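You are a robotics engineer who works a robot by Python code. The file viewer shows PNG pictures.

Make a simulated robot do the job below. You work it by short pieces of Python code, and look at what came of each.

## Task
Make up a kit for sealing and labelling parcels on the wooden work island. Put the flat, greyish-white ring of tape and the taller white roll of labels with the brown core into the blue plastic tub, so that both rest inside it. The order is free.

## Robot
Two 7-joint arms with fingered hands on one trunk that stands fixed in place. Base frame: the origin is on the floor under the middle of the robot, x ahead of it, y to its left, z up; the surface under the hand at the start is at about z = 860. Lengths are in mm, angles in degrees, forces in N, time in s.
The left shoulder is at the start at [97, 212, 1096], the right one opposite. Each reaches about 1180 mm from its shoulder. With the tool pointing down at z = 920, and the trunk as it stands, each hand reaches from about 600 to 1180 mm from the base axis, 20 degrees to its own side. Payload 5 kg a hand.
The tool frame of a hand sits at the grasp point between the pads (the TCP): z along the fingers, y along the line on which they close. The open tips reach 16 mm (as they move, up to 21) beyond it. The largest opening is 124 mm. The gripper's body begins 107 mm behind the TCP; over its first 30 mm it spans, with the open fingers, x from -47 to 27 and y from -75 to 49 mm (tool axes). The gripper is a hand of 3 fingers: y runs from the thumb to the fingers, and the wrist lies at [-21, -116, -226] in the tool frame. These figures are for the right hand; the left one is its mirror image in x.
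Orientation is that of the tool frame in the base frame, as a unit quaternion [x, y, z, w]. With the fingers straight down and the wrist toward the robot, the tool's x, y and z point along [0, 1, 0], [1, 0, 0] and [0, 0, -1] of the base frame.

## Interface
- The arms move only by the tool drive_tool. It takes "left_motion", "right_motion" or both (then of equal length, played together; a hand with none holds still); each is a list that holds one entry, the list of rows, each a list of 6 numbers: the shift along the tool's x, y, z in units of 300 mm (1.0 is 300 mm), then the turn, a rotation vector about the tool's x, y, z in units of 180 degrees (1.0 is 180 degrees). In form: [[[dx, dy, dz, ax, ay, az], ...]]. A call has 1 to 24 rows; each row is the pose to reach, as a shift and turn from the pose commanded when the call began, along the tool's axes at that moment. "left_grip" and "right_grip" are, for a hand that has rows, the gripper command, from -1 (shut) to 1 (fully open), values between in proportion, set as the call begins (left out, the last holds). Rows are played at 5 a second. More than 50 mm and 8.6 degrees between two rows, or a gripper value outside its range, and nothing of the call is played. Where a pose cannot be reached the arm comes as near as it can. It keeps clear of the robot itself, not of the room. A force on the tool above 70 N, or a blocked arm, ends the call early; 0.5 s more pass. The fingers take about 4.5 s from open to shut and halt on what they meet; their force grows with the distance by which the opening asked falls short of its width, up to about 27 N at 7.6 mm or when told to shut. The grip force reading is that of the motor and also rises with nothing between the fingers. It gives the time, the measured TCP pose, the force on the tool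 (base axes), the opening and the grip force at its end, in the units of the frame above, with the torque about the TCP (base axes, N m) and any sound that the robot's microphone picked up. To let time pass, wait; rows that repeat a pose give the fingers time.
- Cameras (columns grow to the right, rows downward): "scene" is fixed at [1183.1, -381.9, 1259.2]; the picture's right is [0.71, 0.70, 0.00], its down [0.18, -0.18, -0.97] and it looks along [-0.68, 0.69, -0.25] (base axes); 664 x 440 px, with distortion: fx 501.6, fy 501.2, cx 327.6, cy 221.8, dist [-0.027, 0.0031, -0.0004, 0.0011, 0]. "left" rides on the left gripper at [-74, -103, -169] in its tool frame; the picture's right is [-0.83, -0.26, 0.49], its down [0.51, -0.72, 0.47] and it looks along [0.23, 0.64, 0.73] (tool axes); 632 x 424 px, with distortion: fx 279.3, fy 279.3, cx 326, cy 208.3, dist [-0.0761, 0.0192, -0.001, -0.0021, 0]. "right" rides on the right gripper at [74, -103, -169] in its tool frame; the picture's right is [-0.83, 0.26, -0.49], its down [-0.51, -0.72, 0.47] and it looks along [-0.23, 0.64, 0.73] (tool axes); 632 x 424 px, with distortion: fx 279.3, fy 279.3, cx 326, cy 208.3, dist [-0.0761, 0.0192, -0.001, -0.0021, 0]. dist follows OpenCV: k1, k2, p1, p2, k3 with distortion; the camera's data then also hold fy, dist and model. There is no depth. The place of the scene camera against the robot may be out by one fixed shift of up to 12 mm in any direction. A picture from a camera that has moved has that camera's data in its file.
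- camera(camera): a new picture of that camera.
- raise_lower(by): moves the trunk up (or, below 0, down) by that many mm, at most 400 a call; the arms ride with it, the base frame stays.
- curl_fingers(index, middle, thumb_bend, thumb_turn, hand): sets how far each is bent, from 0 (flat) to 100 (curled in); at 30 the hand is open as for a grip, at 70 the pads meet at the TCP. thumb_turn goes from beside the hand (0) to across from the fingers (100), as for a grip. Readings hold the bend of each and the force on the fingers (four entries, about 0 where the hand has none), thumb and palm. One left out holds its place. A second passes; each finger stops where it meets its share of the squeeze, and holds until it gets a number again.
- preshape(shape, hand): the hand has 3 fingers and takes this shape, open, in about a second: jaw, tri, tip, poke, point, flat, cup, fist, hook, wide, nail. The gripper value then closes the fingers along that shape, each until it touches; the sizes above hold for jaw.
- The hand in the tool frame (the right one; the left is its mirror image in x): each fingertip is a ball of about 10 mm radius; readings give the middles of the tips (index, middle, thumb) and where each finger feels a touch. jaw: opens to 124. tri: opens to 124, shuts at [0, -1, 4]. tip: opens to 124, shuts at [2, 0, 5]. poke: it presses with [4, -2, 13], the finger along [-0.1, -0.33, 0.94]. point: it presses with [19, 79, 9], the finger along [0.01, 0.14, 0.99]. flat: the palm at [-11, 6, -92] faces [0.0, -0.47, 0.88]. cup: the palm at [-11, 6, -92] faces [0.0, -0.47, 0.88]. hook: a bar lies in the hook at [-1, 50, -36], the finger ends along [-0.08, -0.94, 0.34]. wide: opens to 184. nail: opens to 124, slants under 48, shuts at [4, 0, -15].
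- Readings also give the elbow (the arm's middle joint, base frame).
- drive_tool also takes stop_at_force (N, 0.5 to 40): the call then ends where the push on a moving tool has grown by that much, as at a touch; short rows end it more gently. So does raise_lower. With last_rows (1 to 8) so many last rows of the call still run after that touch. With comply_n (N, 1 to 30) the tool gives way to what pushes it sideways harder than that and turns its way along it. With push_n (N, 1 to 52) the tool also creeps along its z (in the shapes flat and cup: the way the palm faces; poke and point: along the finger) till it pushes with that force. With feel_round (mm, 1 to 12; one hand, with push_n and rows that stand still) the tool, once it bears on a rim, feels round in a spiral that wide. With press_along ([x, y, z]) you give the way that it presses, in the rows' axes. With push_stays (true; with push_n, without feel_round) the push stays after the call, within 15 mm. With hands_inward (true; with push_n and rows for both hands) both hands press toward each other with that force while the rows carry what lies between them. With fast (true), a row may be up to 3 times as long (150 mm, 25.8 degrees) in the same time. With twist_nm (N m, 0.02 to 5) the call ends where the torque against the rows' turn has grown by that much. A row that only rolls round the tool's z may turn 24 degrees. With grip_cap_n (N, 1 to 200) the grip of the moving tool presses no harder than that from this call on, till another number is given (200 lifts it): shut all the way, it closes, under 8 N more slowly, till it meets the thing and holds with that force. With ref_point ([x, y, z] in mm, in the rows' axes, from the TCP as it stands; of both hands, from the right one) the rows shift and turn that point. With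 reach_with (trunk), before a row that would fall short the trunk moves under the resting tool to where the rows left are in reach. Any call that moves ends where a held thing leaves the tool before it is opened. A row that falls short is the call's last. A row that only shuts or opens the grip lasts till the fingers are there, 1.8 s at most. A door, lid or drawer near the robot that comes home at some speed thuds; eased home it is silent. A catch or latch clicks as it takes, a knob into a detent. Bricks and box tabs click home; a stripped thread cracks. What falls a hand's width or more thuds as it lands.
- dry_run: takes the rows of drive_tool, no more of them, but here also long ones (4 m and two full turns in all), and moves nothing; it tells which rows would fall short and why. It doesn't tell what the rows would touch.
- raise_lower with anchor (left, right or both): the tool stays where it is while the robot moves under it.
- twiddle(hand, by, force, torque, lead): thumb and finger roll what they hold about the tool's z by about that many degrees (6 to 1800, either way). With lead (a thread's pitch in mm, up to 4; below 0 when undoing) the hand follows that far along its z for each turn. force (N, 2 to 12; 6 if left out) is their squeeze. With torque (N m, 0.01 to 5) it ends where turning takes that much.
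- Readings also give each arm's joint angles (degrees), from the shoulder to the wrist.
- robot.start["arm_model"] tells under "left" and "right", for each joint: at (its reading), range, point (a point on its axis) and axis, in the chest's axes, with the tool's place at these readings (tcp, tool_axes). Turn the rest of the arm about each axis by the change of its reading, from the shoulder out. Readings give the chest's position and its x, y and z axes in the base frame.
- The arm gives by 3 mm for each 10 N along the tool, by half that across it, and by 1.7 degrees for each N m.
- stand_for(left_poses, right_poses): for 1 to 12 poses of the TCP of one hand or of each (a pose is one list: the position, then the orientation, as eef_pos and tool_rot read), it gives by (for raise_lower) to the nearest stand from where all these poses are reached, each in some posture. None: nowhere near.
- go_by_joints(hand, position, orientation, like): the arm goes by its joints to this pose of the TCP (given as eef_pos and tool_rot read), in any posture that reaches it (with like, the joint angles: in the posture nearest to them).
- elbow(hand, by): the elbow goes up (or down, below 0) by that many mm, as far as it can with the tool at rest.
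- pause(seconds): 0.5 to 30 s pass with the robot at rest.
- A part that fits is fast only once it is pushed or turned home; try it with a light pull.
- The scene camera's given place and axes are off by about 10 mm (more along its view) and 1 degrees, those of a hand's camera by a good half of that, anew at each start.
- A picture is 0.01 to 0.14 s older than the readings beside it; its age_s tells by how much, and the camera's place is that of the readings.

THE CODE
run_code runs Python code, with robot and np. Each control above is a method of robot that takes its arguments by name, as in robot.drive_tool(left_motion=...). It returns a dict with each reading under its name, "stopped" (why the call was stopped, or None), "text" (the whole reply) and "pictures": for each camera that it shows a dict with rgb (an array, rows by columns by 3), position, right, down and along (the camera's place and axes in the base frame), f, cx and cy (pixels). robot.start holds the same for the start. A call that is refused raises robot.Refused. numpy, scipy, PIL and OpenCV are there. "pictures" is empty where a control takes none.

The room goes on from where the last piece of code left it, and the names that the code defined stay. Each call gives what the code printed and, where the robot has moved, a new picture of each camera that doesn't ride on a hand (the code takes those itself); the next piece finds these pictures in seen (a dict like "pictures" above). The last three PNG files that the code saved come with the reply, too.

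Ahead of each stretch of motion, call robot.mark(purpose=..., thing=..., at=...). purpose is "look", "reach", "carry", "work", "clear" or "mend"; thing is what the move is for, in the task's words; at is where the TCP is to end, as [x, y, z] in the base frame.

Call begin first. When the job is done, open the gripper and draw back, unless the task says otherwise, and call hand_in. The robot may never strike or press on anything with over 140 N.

Request:
begin()

```text
The code runs in /workdir/runs/start0.
time: 0.0
left_eef_pos: [477.0, 567.5, 1214.1]
left_tool_rot: [0.707, 0.707, 0.001, 0.0]
left_wrist_force: [0.6, -0.1, -0.9]
left_wrist_torque: [0.0, 0.04, 0.0]
left_opening: 123.6
left_grip_force: 0.0
left_shape: jaw
left_bend: [30.0, 30.0, 30.0, 97.0]
left_finger forces: [0.0, 0.0, 0.0, 0.1, 0.0, 0.0]
left_fingertips: [[-9.2, 70.6, 4.4], [16.1, 70.9, 5.1], [0.5, -72.1, 2.3]]
left_joint angles: [31.5, 85.1, 58.7, 112.2, 93.2, -107.6, 18.9]
left_elbow: [112.5, 690.5, 1084.8]
right_eef_pos: [693.6, -7.5, 1212.9]
right_tool_rot: [0.707, 0.707, -0.001, 0.0]
right_wrist_force: [0.6, -0.2, -0.5]
right_wrist_torque: [0.02, 0.0, 0.03]
right_opening: 123.7
right_grip_force: 0.1
right_shape: jaw
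right_bend: [30.0, 30.0, 30.0, 97.0]
right_finger forces: [0.0, 0.0, 0.1, 0.1, 0.1, 0.0]
right_fingertips: [[9.6, 71.1, 4.0], [-16.4, 71.9, 5.1], [0.0, -72.0, 1.6]]
right_joint angles: [137.9, 27.3, -60.4, 105.1, -108.0, 111.6, -111.5]
right_elbow: [521.4, -401.5, 1208.3]
trunk travel left (down, up): [-286.0, 278.0]
chest position: [81.6, -1.0, 1107.5]
chest axes: [[0.8125, 0.0003, -0.5829], [-0.0004, 1.0, 0.0], [0.5829, 0.0002, 0.8125]]
at 0 s; pictures: scene
```

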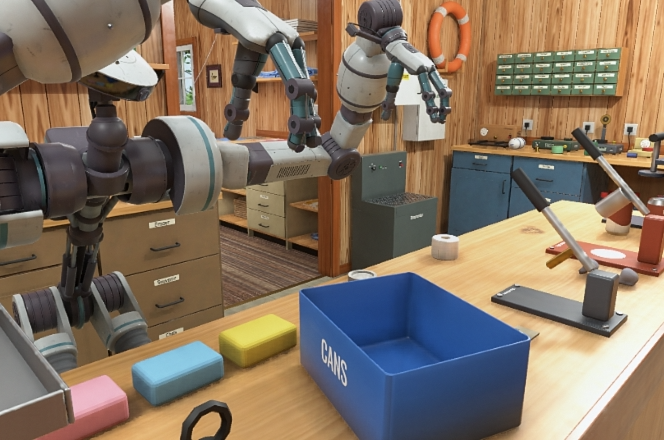

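```python
from PIL import Image
import cv2, json
print(robot.start.keys())
print(robot.start['arm_model'])
P={}
for c in ['scene','left','right']:
    r=robot.camera(camera=c)
    p=r['pictures'][c]; P[c]=p
    print(c,{k:v for k,v in p.items() if k!='rgb'})
    im=Image.fromarray(p['rgb']); im=im.resize((im.width*2,im.height*2),Image.LANCZOS); im.save(c+'0.png')
```

```text
dict_keys(['stopped', 'text', 'time', 'left_eef_pos', 'left_tool_rot', 'left_wrist_force', 'left_wrist_torque', 'left_opening', 'left_grip_force', 'left_shape', 'left_bend', 'left_finger forces', 'left_fingertips', 'left_joint angles', 'left_elbow', 'right_eef_pos', 'right_tool_rot', 'right_wrist_force', 'right_wrist_torque', 'right_opening', 'right_grip_force', 'right_shape', 'right_bend', 'right_finger forces', 'right_fingertips', 'right_joint angles', 'right_elbow', 'trunk travel left (down, up)', 'chest position', 'chest axes', 'pictures', 'arm_model'])
{'left': {'at': [31.52, 85.09, 58.72, 112.23, 93.2, -107.58, 18.9], 'range': [[-66.0, 170.0], [-23.0, 147.0], [-147.0, 147.0], [2.0, 144.0], [-164.0, 164.0], [-115.0, 115.0], [-172.0, 172.0]], 'point': [[20.0, 127.9, 0.0], [20.0, 211.7, 0.0], [26.4, 354.7, -10.5], [41.3, 691.0, 0.9], [40.0, 681.4, 146.4], [34.3, 588.6, 431.9], [86.8, 588.6, 415.5]], 'axis': [[0.0, -1.0, 0.0], [0.8525, 0.0, 0.5227], [-0.0447, -0.9963, 0.0729], [0.999, -0.0444, 0.0057], [0.0192, 0.3092, -0.9508], [-0.0961, -0.946, -0.3096], [-0.9545, -0.0006, 0.2982]], 'slides': [False, False, False, False, False, False, False], 'tcp': [259.8, 567.4, 316.1], 'tool_axes': [[-0.0005, 1.0, 0.0005], [0.8126, 0.0001, 0.5828], [0.5828, 0.0007, -0.8126]]}, 'right': {'at': [137.88, 27.35, -60.41, 105.06, -107.97, 111.56, -111.51], 'range': [[-66.0, 170.0], [-23.0, 147.0], [-147.0, 147.0],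 [2.0, 144.0], [-164.0, 164.0], [-115.0, 115.0], [-172.0, 172.0]], 'point': [[20.0, -128.0, 0.0], [20.0, -211.7, 0.0], [105.5, -277.7, 94.6], [301.4, -403.8, 337.7], [285.9, -290.2, 427.9], [210.9, -30.4, 558.4], [263.4, -30.4, 542.0]], 'axis': [[0.0, -1.0, 0.0], [0.7418, 0.0, -0.6706], [0.5957, -0.4594, 0.6589], [-0.7972, -0.4386, 0.4149], [-0.2498, 0.8653, 0.4347], [-0.2769, 0.3663, -0.8883], [0.9547, 0.0003, -0.2975]], 'slides': [False, False, False, False, False, False, False], 'tcp': [436.5, -9.0, 442.8], 'tool_axes': [[-0.0003, 1.0, -0.0002], [0.8121, 0.0004, 0.5835], [0.5835, 0.0001, -0.8121]]}}
scene {'position': array([1183.1, -381.9, 1259.2]), 'right': array([0.71  , 0.7042, 0.    ]), 'down': array([ 0.1771, -0.1786, -0.9679]), 'along': array([-0.6816,  0.6872, -0.2515]), 'f': 501.6, 'cx': 327.6, 'cy': 221.8, 'fy': 501.2, 'dist': array([-0.027 ,  0.0031, -0.0004,  0.0011,  0.    ]), 'model': 'radial', 'age_s': 0.079}
left {'position': array([ 372.8,  493.5, 1381.2]), 'right': array([-0.2608, -0.8309, -0.4916]), 'down': array([-0.7223,  0.5058, -0.4717]), 'along': array([ 0.6406,  0.232 , -0.732 ]), 'f': 279.3, 'cx': 326.0, 'cy': 208.3, 'fy': 279.3, 'dist': array([-0.0761,  0.0192, -0.001 , -0.0021,  0.    ]), 'model': 'radial', 'age_s': 0.027}
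right {'position': array([ 589.9,   64.6, 1381.1]), 'right': array([ 0.2614, -0.8301,  0.4924]), 'down': array([-0.7212, -0.507 , -0.472 ]), 'along': array([ 0.6416, -0.2318, -0.7312]), 'f': 279.3, 'cx': 326.0, 'cy': 208.3, 'fy': 279.3, 'dist': array([-0.0761,  0.0192, -0.001 , -0.0021,  0.    ]), 'model': 'radial', 'age_s': 0.037}
at 0 s; pictures: scene0.png, left0.png, right0.png
```

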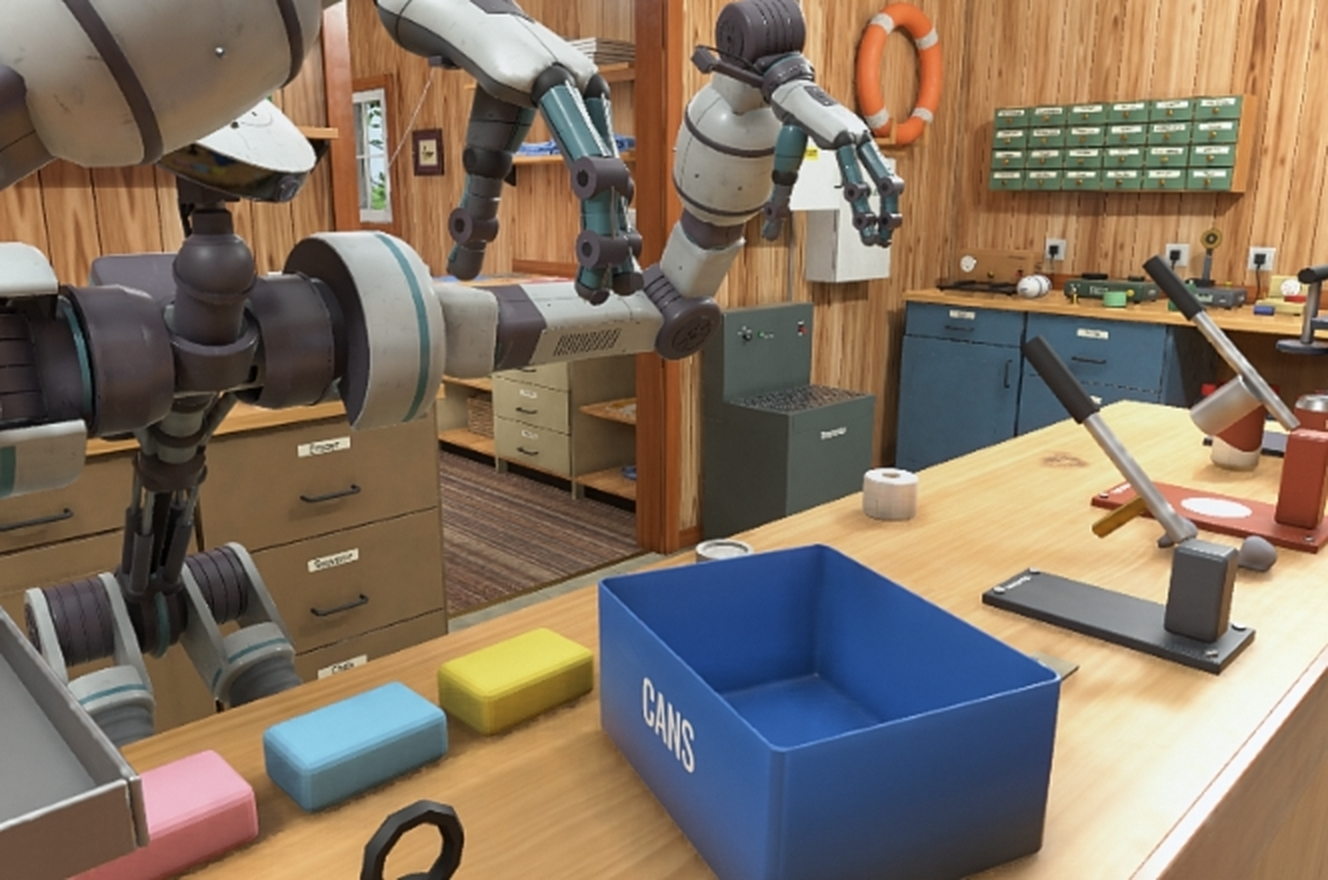

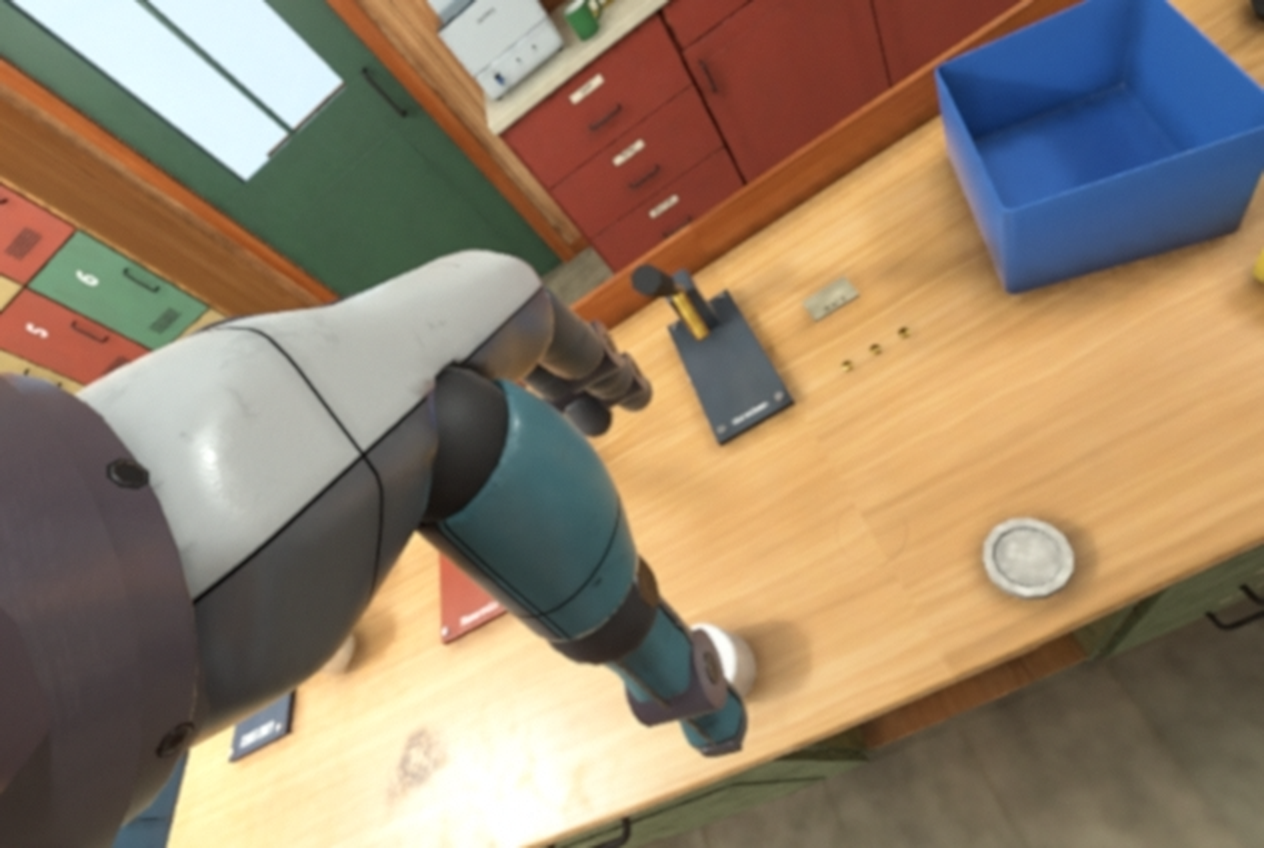

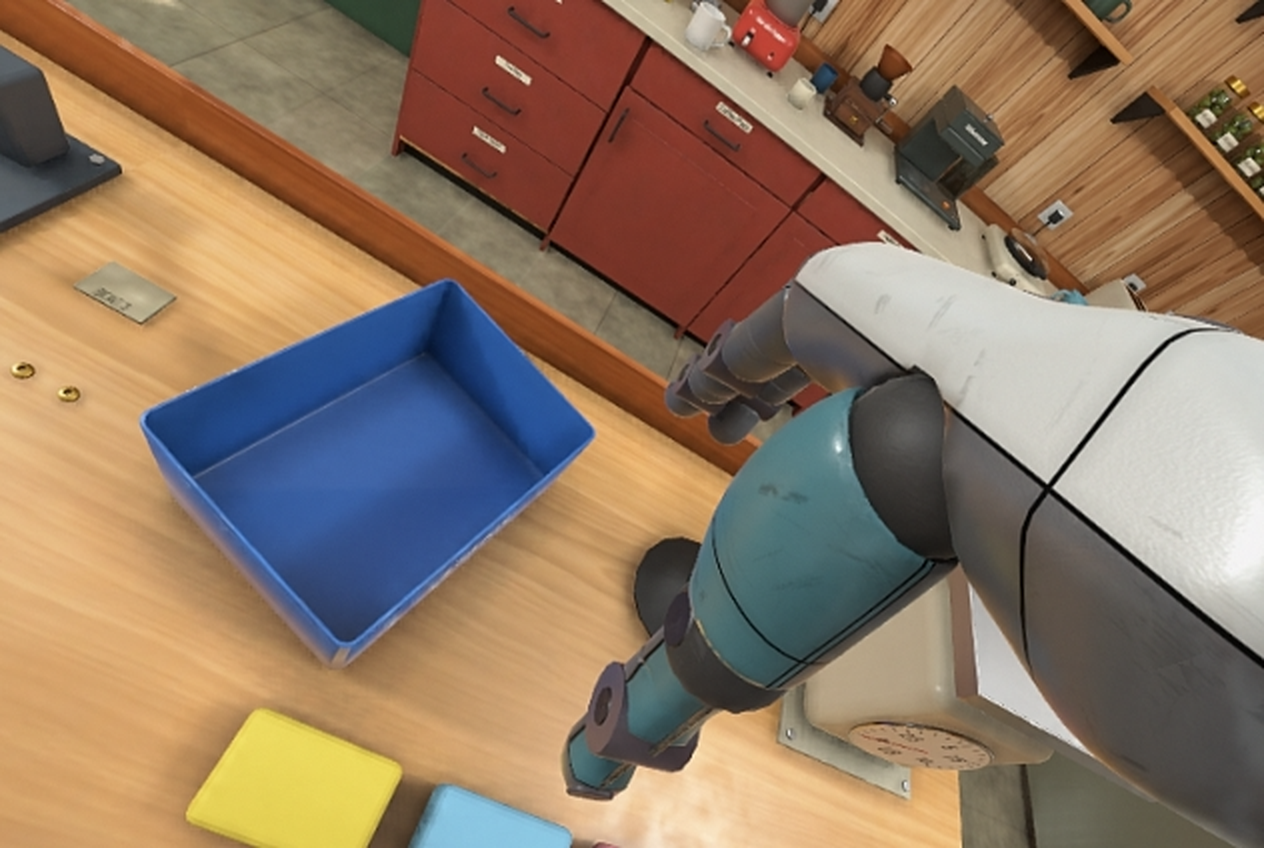

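```python
from scipy.spatial.transform import Rotation as R, Slerp
def K(p): return np.array([[p['f'],0,p['cx']],[0,p.get('fy',p['f']),p['cy']],[0,0,1.]])
def ray(p,u,v):
    x,y=cv2.undistortPointsIter(np.array([[[u,v]]],float),K(p),np.array(p['dist']),None,None,(3,100,1e-9))[0,0]
    d=x*p['right']+y*p['down']+p['along']; return np.array(p['position'],float),d/np.linalg.norm(d)
def onz(p,u,v,z):
    o,d=ray(p,u,v); return o+d*(z-o[2])/d[2]
def proj(p,X):
    X=np.atleast_2d(X)-p['position']; c=np.stack([X@p['right'],X@p['down'],X@p['along']],1)
    return cv2.projectPoints(c,np.zeros(3),np.zeros(3),K(p),np.array(p['dist']))[0][:,0]
def tri(*obs):
    A=np.zeros((3,3));b=np.zeros(3);rs=[]
    for p,u,v in obs:
        o,d=ray(p,u,v);M=np.eye(3)-np.outer(d,d);A+=M;b+=M@o;rs.append((o,M))
    X=np.linalg.solve(A,b);return X,[round(float(np.linalg.norm(M@(X-o))),1) for o,M in rs]
def crop(p,box,s,name):
    im=Image.fromarray(p['rgb']).crop(box); im.resize((im.width*s,im.height*s),Image.BICUBIC).save(name)
crop(P['scene'],(335,220,475,300),8,'a.png')
crop(P['left'],(470,240,560,320),10,'b.png')
crop(P['left'],(310,290,400,380),10,'c.png')
np.set_printoptions(precision=1,suppress=True)
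S,L,Rr=P['scene'],P['left'],P['right']
h=lambda u,v:((u+.5)/2-.5,(v+.5)/2-.5)
# tub corners
print('A',tri((S,*h(601,581)),(Rr,*h(342,654))))
print('B',tri((S,*h(820,545)),(Rr,*h(143,419)),(L,*h(1006,213))))
print('C',tri((S,*h(1059,677)),(Rr,*h(448,280)),(L,*h(937,68))))
print('D',tri((S,*h(778,752)),(Rr,*h(594,433))))
print('ring',onz(L,*h(1028,557),875),onz(S,*h(724,549),875),tri((L,*h(1028,557)),(S,*h(724,549))))
print('roll',onz(S,*h(890,510),860))
```

```text
A (array([654.9,  79.2, 970.3]), [9.5, 9.5])
B (array([725.8, 258.5, 969.5]), [9.0, 3.6, 5.7])
C (array([966.1, 169.2, 969.5]), [8.5, 1.5, 7.2])
D (array([899.5, -13.5, 972.4]), [5.6, 5.6])
ring [486.2 401.3 875. ] [513.7 398.2 875. ] (array([494.8, 406. , 867.7]), [9.3, 9.3])
roll [544.9 681.9 860. ]
at 0 s; pictures: a.png, b.png, c.png
```

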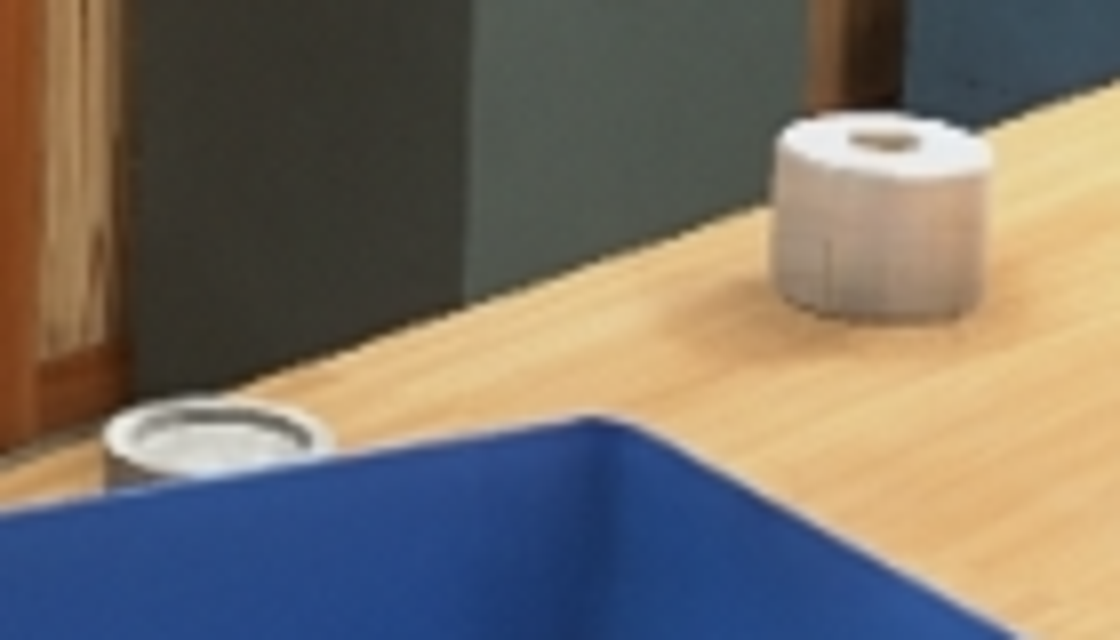

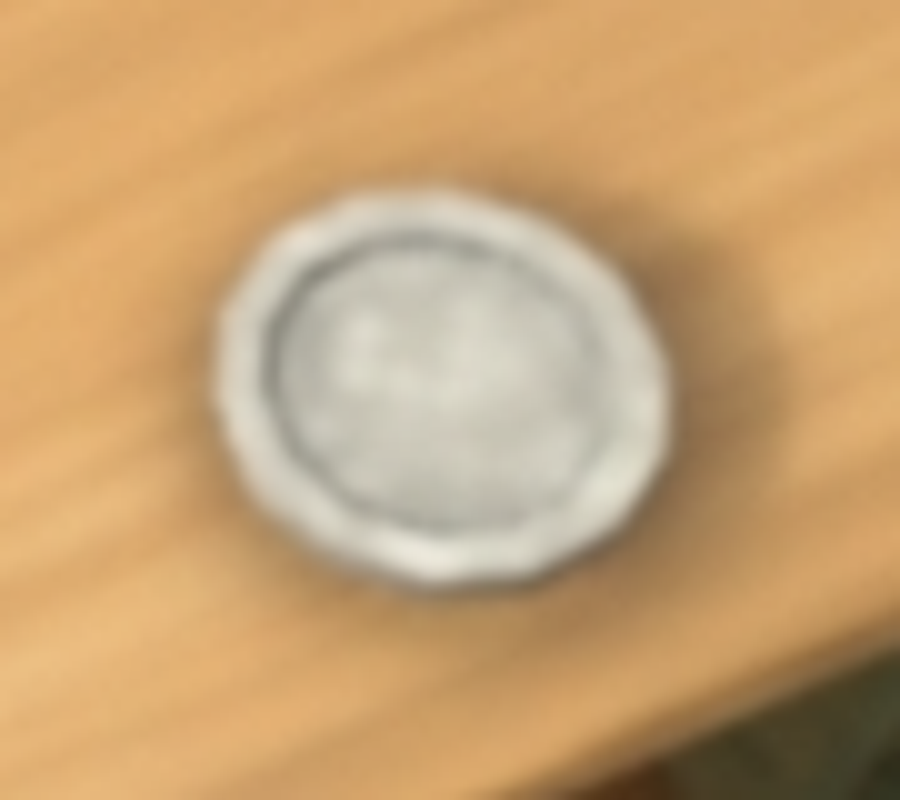

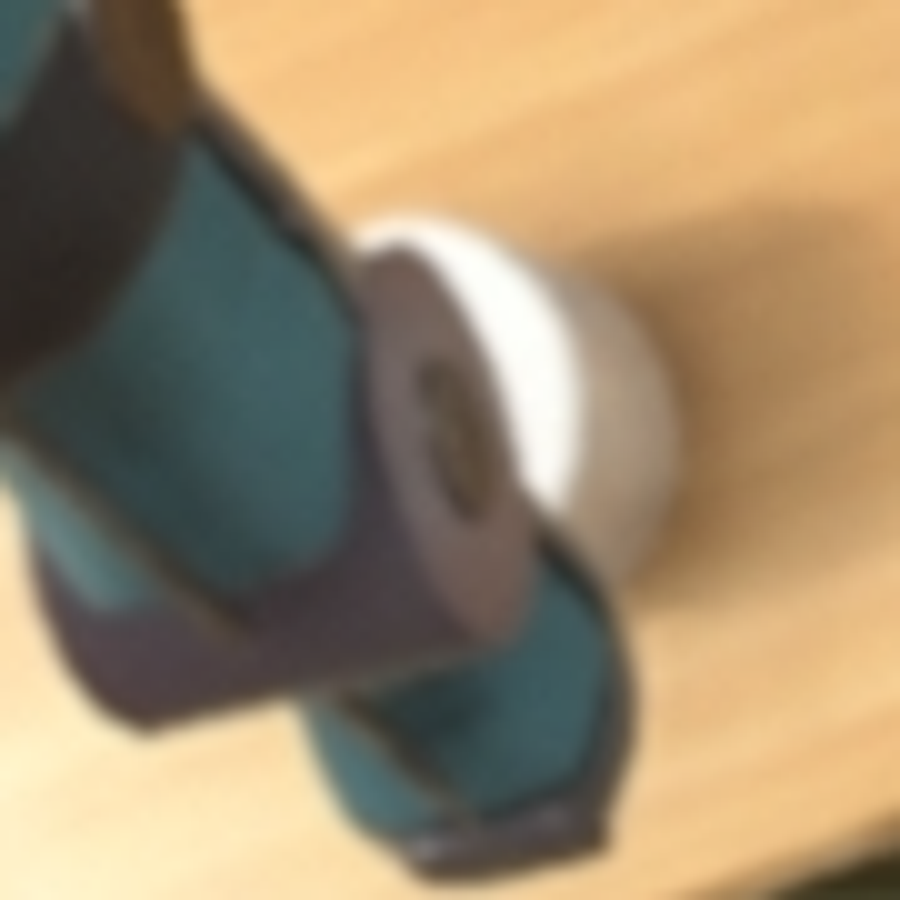

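```python
crop(P['scene'],(280,250,664,440),4,'a.png')
crop(P['left'],(300,0,632,240),4,'b.png')
crop(P['right'],(0,60,320,424),4,'c.png')
```

```text
at 0 s; pictures: a.png, b.png, c.png
```

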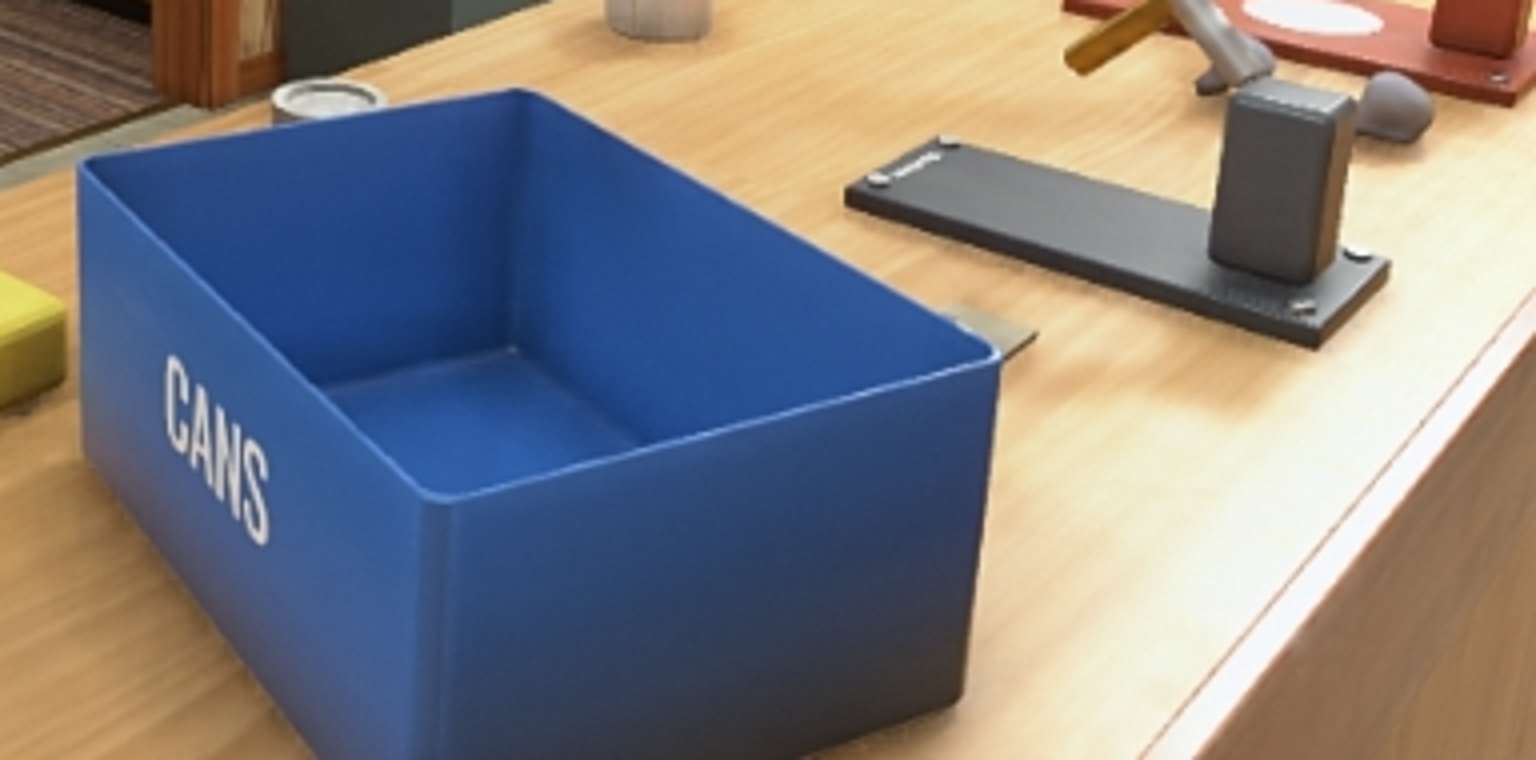

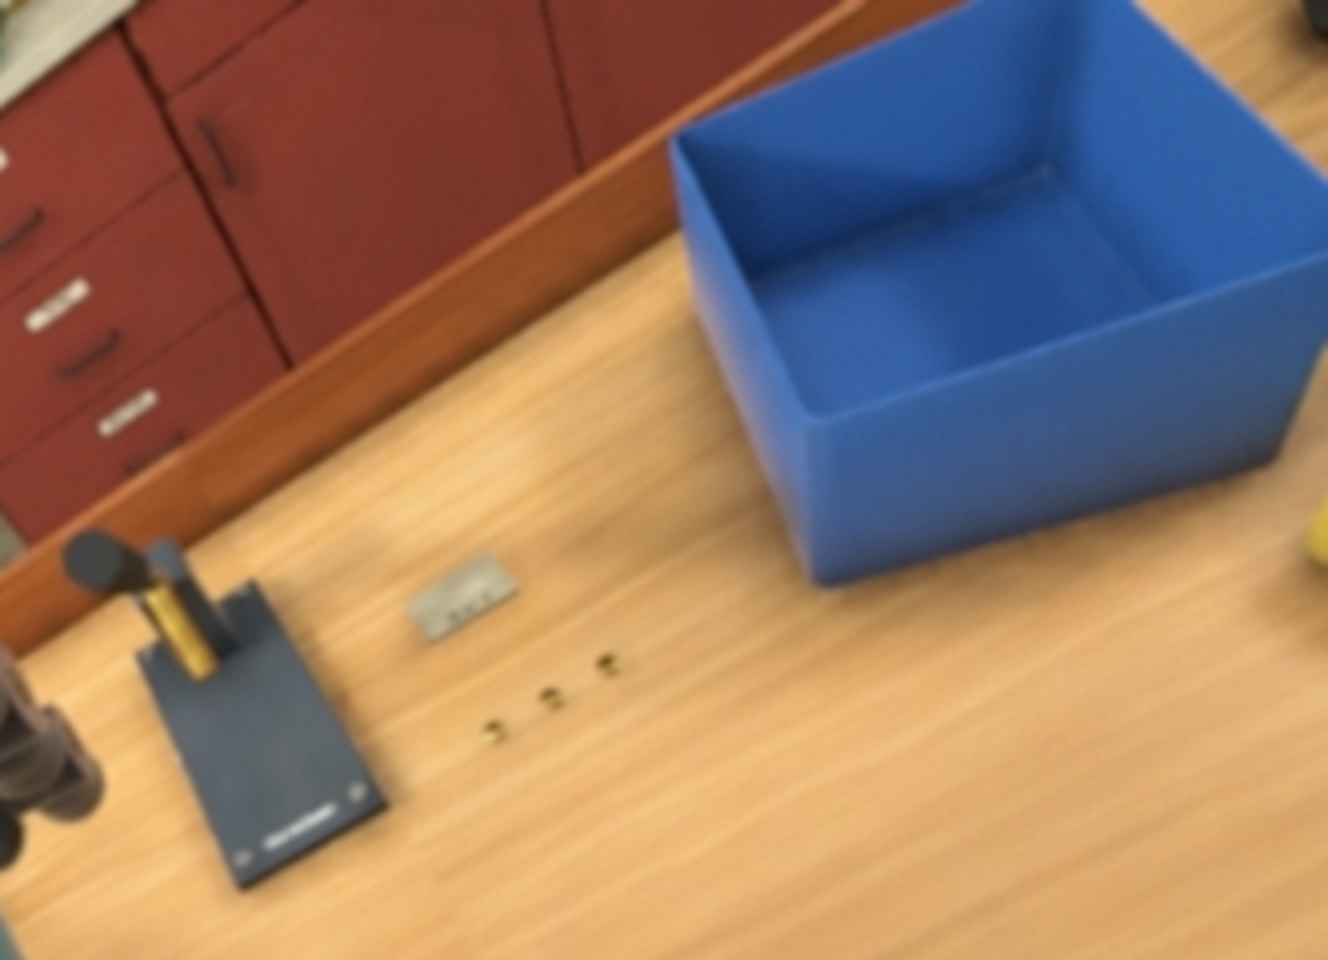

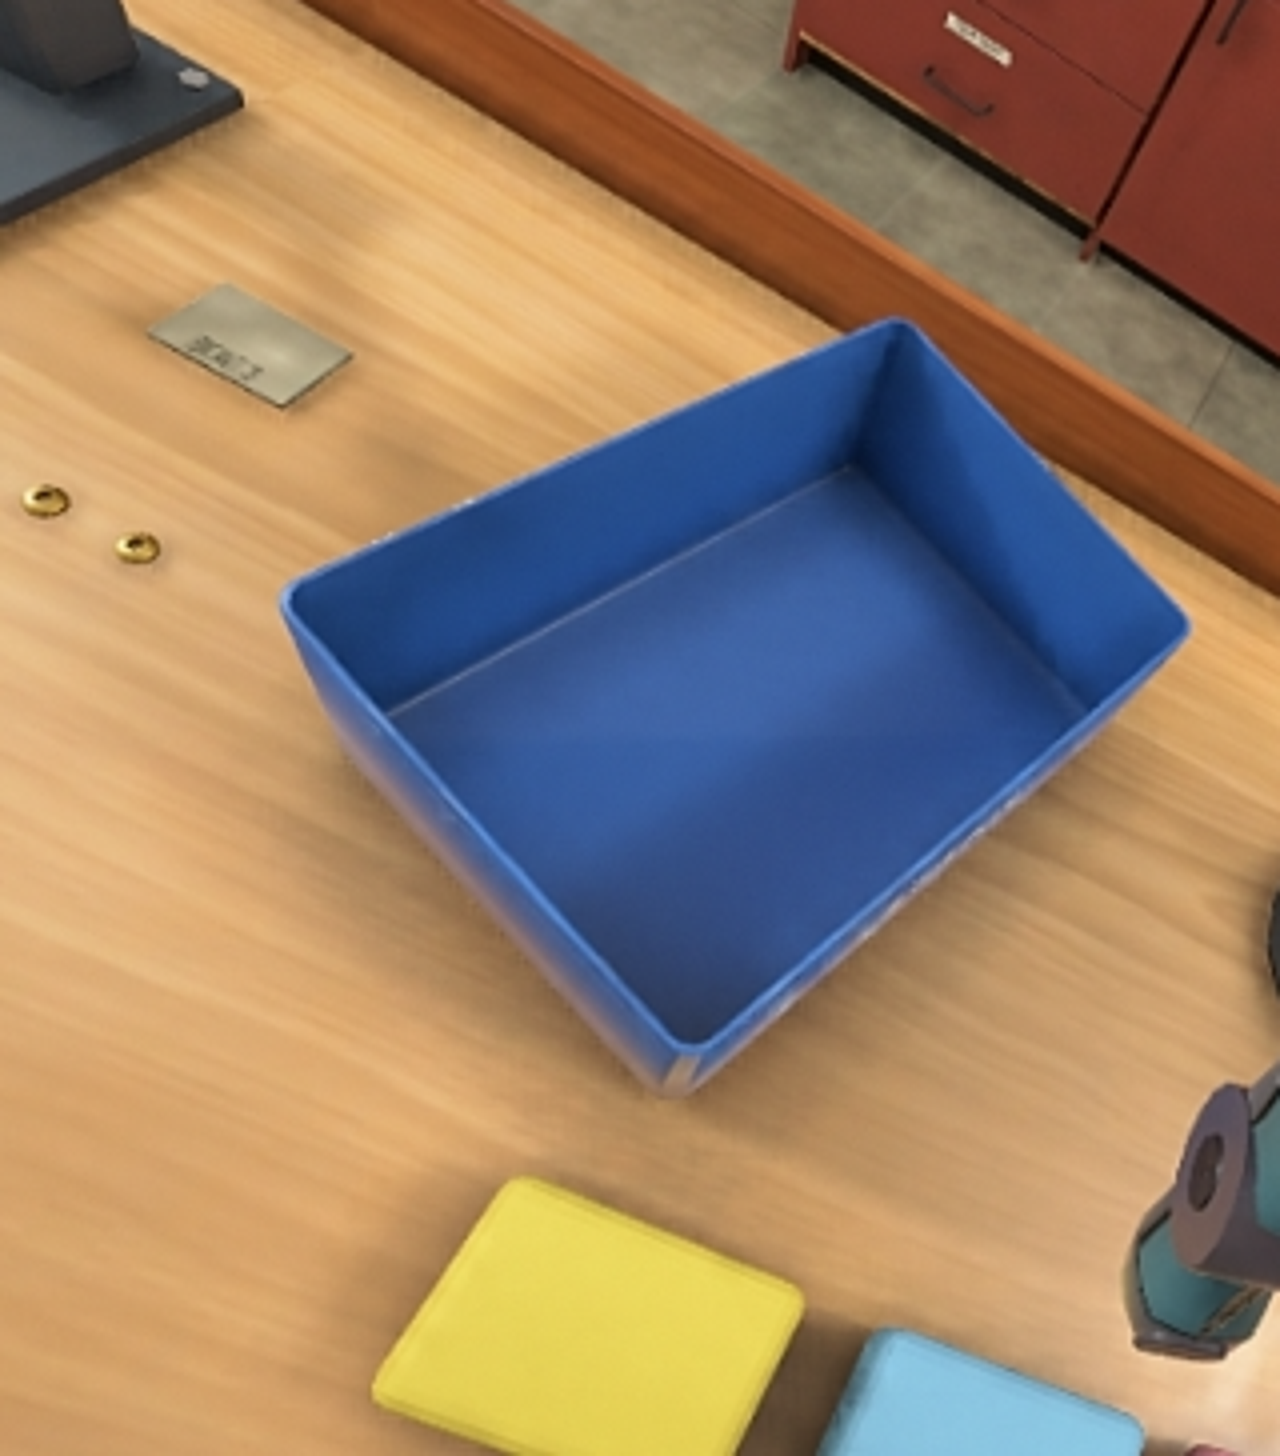

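```python
from scipy.optimize import least_squares
def cp(x0,y0,s): return lambda u,v:(x0+(u+.5)/s-.5,y0+(v+.5)/s-.5)
s4=cp(280,250,4); l4=cp(300,0,4); r4=cp(0,60,4); s8=cp(335,220,8); l10=cp(470,240,10)
views={'S':(S,'scene'),'L':(L,'left'),'R':(Rr,'right')}
obs={
'A':[('S',s4(80,162)),('R',r4(690,1048))],
'B':[('S',s4(520,89)),('R',r4(283,598)),('L',l4(815,422))],
'C':[('S',s4(999,354)),('R',r4(897,319)),('L',l4(673,138))],
'D':[('S',s4(437,498)),('R',r4(1188,626))],
'Bb':[('L',l4(826,587))],
'Cb':[('S',s4(958,700))],
'Ab':[('S',s4(84,458)),('L',l4(1277,460)),('R',r4(675,1098))],
'card1':[('S',s4(1038,333)),('L',l4(490,552)),('R',r4(353,355))],
'card2':[('L',l4(520,591)),('R',r4(282,406))],
'card3':[('L',l4(431,642)),('R',r4(148,333))],
'card4':[('L',l4(404,601)),('R',r4(226,283))],
'g1':[('L',l4(607,663)),('R',r4(137,547))],
'g2':[('L',l4(551,698)),('R',r4(45,499))],
'b1':[('S',s4(878,179)),('L',l4(357,792))],
'b2':[('S',s4(948,141)),('L',l4(242,858))],
'b3':[('S',s4(1302,305)),('L',l4(245,591)),('R',r4(194,77))],
'ring':[('S',s8(218,438)),('L',l10(441,385))],
'lever':[('S',h(1034,347)),('L',l4(95,560))],
}
ontable={'Bb':0,'Cb':0,'Ab':0,'card1':1,'card2':1,'card3':1,'card4':1,'g1':3,'g2':3}
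def adj(p,e):
    M=np.stack([p['right'],p['down'],p['along']],1); U,_,Vt=np.linalg.svd(M); M=U@Vt
    M2=M@R.from_rotvec(np.radians(e[3:])).as_matrix(); q=dict(p)
    q['position']=p['position']+M@e[:3]; q['right'],q['down'],q['along']=M2.T; return q
def BA(show=True):
    names=list(obs); X0=[]
    for n in names:
        o=obs[n]
        X0.append(tri(*[(views[c][0],*uv) for c,uv in o])[0] if len(o)>1 else onz(views[o[0][0]][0],*o[0][1],860))
    ci={'scene':0,'left':1,'right':2}
    sig=np.array([[7,7,10,.6,.6,.6],[3.5,3.5,5,.35,.35,.35],[3.5,3.5,5,.35,.35,.35]])
    def f(x):
        E=x[:18].reshape(3,6); zt=x[18]; X=x[19:].reshape(-1,3)
        V={k:adj(p,E[ci[c]]) for k,(p,c) in views.items()}
        r=list((E/sig).ravel())+[(zt-860)/4]
        for n,Xi in zip(names,X):
            for c,uv in obs[n]: r+=list((proj(V[c],Xi)[0]-uv)/.6)
            if n in ontable: r.append((Xi[2]-zt-ontable[n])/1)
        d=dict(zip(names,X))
        r+=[(d[k][2]-d['A'][2])/.5 for k in 'BCD']+[(d[k][2]-d['b1'][2])/.5 for k in ['b2','b3']]
        return np.array(r)
    s=least_squares(f,np.r_[np.zeros(18),860,np.ravel(X0)],loss='soft_l1')
    E=s.x[:18].reshape(3,6); pts=dict(zip(names,s.x[19:].reshape(-1,3)))
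    if show:
        print(np.round(E,2).tolist(),'table',s.x[18],'cost',s.cost)
        for n in names: print(n,pts[n])
    return {c:E[i] for c,i in ci.items()},pts,s.x[18]
E,pts,zt=BA()
S2=adj(S,E['scene']);L2=adj(L,E['left'])
zr=pts['ring'][2]
print('ring edge',[np.linalg.norm(onz(L2,*l10(*uv),zr)-pts['ring']).round(1) for uv in [(215,370),(670,400),(430,186),(450,585)]])
fb=onz(S2,*s8(878,322),zt); print('roll front bottom',fb)
d=fb-S2['position']; dep=d@S2['along']; print('dia',(990-773)/8/501.6*(dep+33)*np.cos(np.arctan(117/501.6)))
dh=d[:2]/np.linalg.norm(d[:2]); c=fb[:2]+dh*33; print('centre',c)
for z in (905,910,915,920): print(z,onz(S2,*s8(884,143),z))
```

```text
[[-4.92, 3.23, 8.83, 0.42, -0.7, -0.06], [-1.44, -1.09, -8.09, 0.32, -0.19, -0.0], [-0.38, -0.54, 4.83, 0.01, 0.09, -0.02]] table 859.231545774224 cost 51.32301986296912
A [656.5  72.2 977.7]
B [722.  250.4 977.6]
C [958.4 164.8 977.5]
D [892.  -15.6 977.9]
Bb [723.8 246.9 859.2]
Cb [957.9 164.1 859.2]
Ab [657.7  69.7 859.1]
card1 [871.4 366.1 860.8]
card2 [831.9 366.1 860.2]
card3 [832.6 424.7 860.1]
card4 [871.2 424.5 860.6]
g1 [751.3 355.6 862. ]
g2 [751.5 390.4 861.9]
b1 [754.1 507.6 872.7]
b2 [754.8 582.8 872.7]
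b3 [949.4 505.9 872.7]
ring [487.8 398.9 874. ]
lever [ 749.8  545.2 1109. ]
ring edge [np.float64(32.5), np.float64(31.3), np.float64(33.5), np.float64(31.9)]
roll front bottom [536.4 651.5 859.2]
dia 66.96871103410778
centre [519.  679.6]
905 [513.1 686.6 905. ]
910 [522.5 671.3 910. ]
915 [532. 656. 915.]
920 [541.5 640.7 920. ]
at 0 s; pictures: none, as the robot has not moved
```

```python
state=dict(robot.start)
def upd(r):
    state.update({k:v for k,v in r.items() if k!='pictures'}); return r
def Rdown(yaw): return R.from_euler('z',yaw,degrees=True)*R.from_matrix(np.array([[0,1,0],[1,0,0],[0,0,-1.]]).T)
cmd={'left':(np.array(state['left_eef_pos'],float),R.from_quat(state['left_tool_rot'])),'right':(np.array(state['right_eef_pos'],float),R.from_quat(state['right_tool_rot']))}
def rows(poses,hand='left'):
    p0,R0=cmd[hand]
    return [[*map(float,R0.inv().apply(np.array(p,float)-p0)/300),*map(float,(R0.inv()*Q).as_rotvec()/np.pi)] for p,Q in poses]
for yaw,yt in [(-20,-20),(-45,-65),(-60,-110),(-90,-110)]:
    ps=[([488,399,1000],Rdown(yaw)),([488,399,882],Rdown(yaw)),([488,399,1030],Rdown(yaw)),([850,103,1030],Rdown(yt)),([850,103,885],Rdown(yt))]
    r=robot.dry_run(left_motion=[rows(ps)]); print(yaw,yt,r['text'])
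print(r.keys())
am=robot.start['arm_model']
def FK(q,hand='left'):
    m=am[hand]; Rm=np.eye(3); t=np.zeros(3); pts=[]
    for i in range(7):
        p=np.array(m['point'][i]); a=np.array(m['axis'][i]); pts.append(Rm@p+t)
        Ri=R.from_rotvec(a/np.linalg.norm(a)*np.radians(q[i]-m['at'][i])).as_matrix()
        t=Rm@(p-Ri@p)+t; Rm=Rm@Ri
    C=np.array(state['chest axes']).T; c=np.array(state['chest position'])
    return C@(Rm@m['tcp']+t)+c, C@Rm@np.array(m['tool_axes']).T, [C@p+c for p in pts]
print(FK(state['left_joint angles']))
def IK(p,Q,q0,ez=None,hand='left'):
    rg=np.array(am[hand]['range'])
    def f(q):
        t,M,pp=FK(q,hand)
        return np.r_[t-p,300*(R.from_matrix(M)*Q.inv()).as_rotvec(),0.01*(q-q0),0 if ez is None else .1*(pp[3][2]-ez)]
    s=least_squares(f,np.clip(q0,rg[:,0]+.1,rg[:,1]-.1),bounds=(rg[:,0],rg[:,1])); return s.x,np.linalg.norm(s.fun[:6]),FK(s.x,hand)[2][3]
q0=np.array(state['left_joint angles'])
for p in ([488,399,882],[488,399,1030],[519,679,890],[850,103,885],[850,103,1040],[765,135,895]):
    for yaw in (0,-30,-60,-90,-110):
        print(p,yaw,*IK(np.array(p),Rdown(yaw),q0,1120))
```

```text
-20 -20 every row is in reach
left fingertips at the last pose, as now bent (base frame): [[912.0, 70.0, 880.0], [921.0, 93.0, 879.0], [781.0, 127.0, 882.0]]
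-45 -65 every row is in reach
left fingertips at the last pose, as now bent (base frame): [[870.0, 35.0, 880.0], [893.0, 45.0, 879.0], [818.0, 168.0, 882.0]]
-60 -110 every row is in reach
left fingertips at the last pose, as now bent (base frame): [[816.0, 39.0, 880.0], [839.0, 30.0, 879.0], [873.0, 170.0, 882.0]]
-90 -110 left hand would fall short: row 4, 5 (row 4: joint 2 at its end (1 is at the shoulder); short by 28.0 mm and 1.0 degrees; another posture of the arm reaches the last pose; with reach_with the robot looks for a place from which the rows are in reach)
left fingertips at the last pose, as now bent (base frame): [[816.0, 39.0, 880.0], [839.0, 30.0, 879.0], [873.0, 170.0, 882.0]]
dict_keys(['stopped', 'text', 'left hand would fall short', 'left fingertips at the last pose, as now bent (base frame)', 'pictures'])
(array([ 476.8,  566.7, 1212.7]), array([[-0.,  1., -0.],
       [ 1.,  0.,  0.],
       [ 0., -0., -1.]]), [array([  97.8,  126.9, 1095.8]), array([  97.8,  210.7, 1095.8]), array([  96.8,  353.7, 1083.6]), array([ 115.4,  690. , 1084.2]), array([ 199.3,  680.5, 1203.1]), array([ 361.3,  587.9, 1438.3]), array([ 394.3,  587.9, 1394.4])])
[488, 399, 882] 0 [-65.5  75.9 102.  144.   67.1 -61.3  47. ] 6.818627400068795 [  18.5  683.3 1119.1]
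[488, 399, 882] -30 [-64.8  74.5 100.5 137.7  90.4 -51.3   3. ] 0.0013665295041747599 [   6.2  681.1 1119.3]
[488, 399, 882] -60 [-66.   78.9 101.8 129.1 113.9 -58.2 -38.3] 0.014225604210961985 [  42.5  686.9 1114.8]
[488, 399, 882] -90 [-66.   86.2 102.7 121.7 124.8 -74.  -66.7] 0.048508067115556504 [ 102.6  690.4 1102.9]
[488, 399, 882] -110 [  7.9  93.3  27.3 118.2 129.1 -82.8 -83.4] 0.0043094667469539575 [ 146.2  687.4 1119.7]
[488, 399, 1030] 0 [-58.9  80.  121.7 140.4  87.  -78.8  42.6] 0.001522655454894009 [  45.9  687.1 1119. ]
[488, 399, 1030] -30 [-59.4  78.3 119.1 133.4 104.9 -69.7   4.7] 0.0007783575066993529 [  33.   685.5 1119.1]
[488, 399, 1030] -60 [-62.8  82.3 120.1 125.2 122.2 -74.6 -29.8] 0.0025132693214374455 [  67.2  689.  1118.6]
[488, 399, 1030] -90 [ -1.8  89.8  58.7 118.  131.8 -88.6 -55.5] 0.15163593601139994 [ 130.1  689.2 1107.7]
[488, 399, 1030] -110 [-33.7  94.7  88.8 114.6 136.5 -97.2 -71.4] 0.006666066882272051 [ 167.6  684.7 1121.5]
[519, 679, 890] 0 [-62.2  69.   97.7 111.6  92.2 -52.3   0.9] 0.0014001731737033286 [ -38.7  670.  1119.5]
[519, 679, 890] -30 [-64.   72.9  99.1 101.6 116.5 -60.  -42. ] 0.002822951151126396 [  -6.9  678.3 1119.3]
[519, 679, 890] -60 [-66.   79.6 101.6  91.5 127.2 -77.5 -72.6] 0.01757956759441265 [  48.5  687.6 1113.4]
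[519, 679, 890] -90 [-66.   87.1 103.3  83.8 127.2 -96.8 -96.1] 0.05016610504939413 [ 109.9  690.3 1101.8]
[519, 679, 890] -110 [   9.6   93.3   24.9   81.2  126.8 -105.5 -113. ] 0.004355392970592421 [ 145.5  687.5 1119.7]
[850, 103, 885] 0 [-50.4 139.9  86.6 100.8  59.2 -71.6  66.6] 0.0017661869600521783 [ 486.1  491.3 1120.1]
[850, 103, 885] -30 [-50.2 136.6  86.   97.1  75.8 -55.1  29.2] 0.0011160431922448096 [ 469.3  513.2 1120.1]
[850, 103, 885] -60 [-50.3 138.   85.7  87.8 103.9 -52.9 -18.1] 0.002309679813144827 [ 476.3  504.5 1120.1]
[850, 103, 885] -90 [-50.5 143.7  85.3  75.  124.5 -66.7 -58.4] 0.00376546803735519 [ 503.5  465.6 1120. ]
[850, 103, 885] -110 [-52.8 147.   89.1  68.9 127.1 -79.5 -77.2] 10.951378802086662 [ 518.3  441.3 1106.6]
[850, 103, 1040] 0 [-52.5 143.  108.1  96.9  62.3 -88.9  55.8] 0.001553049387875995 [ 499.9  471.2 1120.3]
[850, 103, 1040] -30 [-52.4 139.7 107.8  93.2  78.2 -74.8  23.1] 0.0012882531581320826 [ 484.3  493.9 1120.3]
[850, 103, 1040] -60 [-52.4 141.2 108.   83.9  98.7 -73.4 -14.6] 0.0020805280754511036 [ 491.1  484.3 1120.2]
[850, 103, 1040] -90 [-52.3 147.  108.7  70.8 113.7 -85.4 -49. ] 0.09880704780304235 [ 516.7  442.9 1122.5]
[850, 103, 1040] -110 [-43.5 147.   91.9  67.7 130.8 -86.8 -71.8] 22.514538576055955 [ 510.7  441.3 1176.3]
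[765, 135, 895] 0 [-50.  131.3  87.9 115.2  58.4 -75.9  70.9] 0.0019129265065543132 [ 439.5  546.6 1120.2]
[765, 135, 895] -30 [-49.6 127.3  87.2 111.5  73.1 -57.9  34.5] 0.0011827716408004348 [ 415.   569.8 1120.2]
[765, 135, 895] -60 [-49.7 128.   86.8 103.   99.7 -53.4 -11.4] 0.0016488016246504374 [ 419.2  566.  1120.2]
[765, 135, 895] -90 [-50.1 132.8  86.8  92.2 121.  -64.7 -51.5] 0.002914622095057874 [ 448.4  537.3 1120.1]
[765, 135, 895] -110 [-50.4 137.5  86.9  84.9 127.9 -76.6 -71.9] 0.0033247691746013646 [ 474.   507.4 1120. ]
at 0 s; pictures: scene
```

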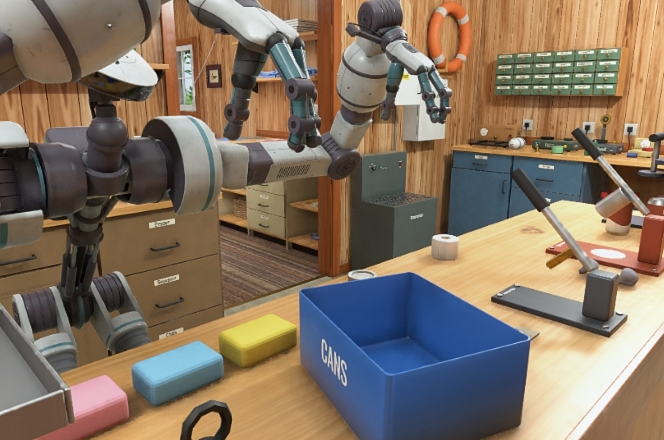

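```python
from math import comb
def path(ctrl,Q1,hand='left',step=42,n=None,turn=(0,1)):
    p0,Q0=cmd[hand]; C=np.array([p0]+[np.array(c,float) for c in ctrl]); m=len(C)-1
    t=np.linspace(0,1,400); B=sum(np.outer(comb(m,i)*t**i*(1-t)**(m-i),C[i]) for i in range(m+1))
    s=np.r_[0,np.cumsum(np.linalg.norm(np.diff(B,axis=0),axis=1))]
    ang=np.degrees((Q0.inv()*Q1).magnitude())
    if n is None: n=int(np.ceil(max(s[-1]*1.5/step,ang*1.5/7.5/(turn[1]-turn[0]),2)))
    sl=Slerp([0,1],R.concatenate([Q0,Q1])); out=[]
    for k in range(1,n+1):
        a=k/n; e=3*a*a-2*a**3
        out.append((np.array([np.interp(e*s[-1],s,B[:,j]) for j in range(3)]),sl(float(np.clip((e-turn[0])/(turn[1]-turn[0]),0,1)))))
    return out
def g(mm): return float(np.clip(mm/62-1,-1,1))
def show(r):
    print('stopped:',r['stopped'])
    for l in r['text'].split('\n'):
        if not l.startswith('right_'): print(l)
def go(poses,grip=None,**kw):
    a=dict(left_motion=[rows(poses)],**kw)
    if grip is not None: a['left_grip']=grip
    r=upd(robot.drive_tool(**a))
    if r['stopped'] or np.linalg.norm(np.array(r['left_eef_pos'])-poses[-1][0])>4:
        cmd['left']=(np.array(r['left_eef_pos'],float),R.from_quat(r['left_tool_rot']))
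    else: cmd['left']=(np.array(poses[-1][0],float),poses[-1][1])
    show(r); return r
def snap(c,name,s=2):
    p=robot.camera(camera=c)['pictures'][c]
    im=Image.fromarray(p['rgb']); im.resize((im.width*s,im.height*s),Image.LANCZOS).save(name); return p
Qr=Rdown(-50)
pre=np.array([488,399,950.])-Qr.apply([2,0,0])
ps=path([[486,410,1110],pre],Qr)
d=robot.dry_run(left_motion=[rows(ps)]); print(len(ps),d['text'])
if 'every row' in d['text']:
    robot.mark(purpose='reach',thing='flat, greyish-white ring of tape',at=[487,398,883])
    go(ps,g(100))
    L1=snap('left','l1.png')
```

```text
12 every row is in reach
left fingertips at the last pose, as now bent (base frame): [[524.0, 337.0, 945.0], [543.0, 353.0, 944.0], [439.0, 453.0, 948.0]]
stopped: None
time: 2.9
left_eef_pos: [484.0, 397.7, 951.1]
left_tool_rot: [0.94, 0.342, -0.002, -0.001]
left_wrist_force: [1.3, 0.3, 0.7]
left_wrist_torque: [0.01, -0.05, 0.01]
left_opening: 99.6
left_grip_force: 0.1
left_shape: jaw
left_bend: [37.0, 38.0, 39.0, 98.0]
left_finger forces: [0.0, 0.0, 0.0, 0.0, 0.0, 0.1]
left_fingertips: [[-8.5, 59.7, 4.8], [15.8, 59.3, 5.7], [0.5, -61.3, 3.1]]
left_joint angles: [22.3, 69.1, 39.1, 131.4, 101.0, -86.4, -15.4]
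left_elbow: [88.2, 662.8, 944.6]
left joints allow a turn about the tool's z of: [170.0, -40.0]
trunk travel left (down, up): [-286.0, 278.0]
chest position: [81.7, -1.0, 1107.3]
chest axes: [[0.8124, 0.0, -0.5831], [0.0, 1.0, 0.0], [0.5831, 0.0, 0.8124]]
at 3 s; pictures: scene, l1.png
```

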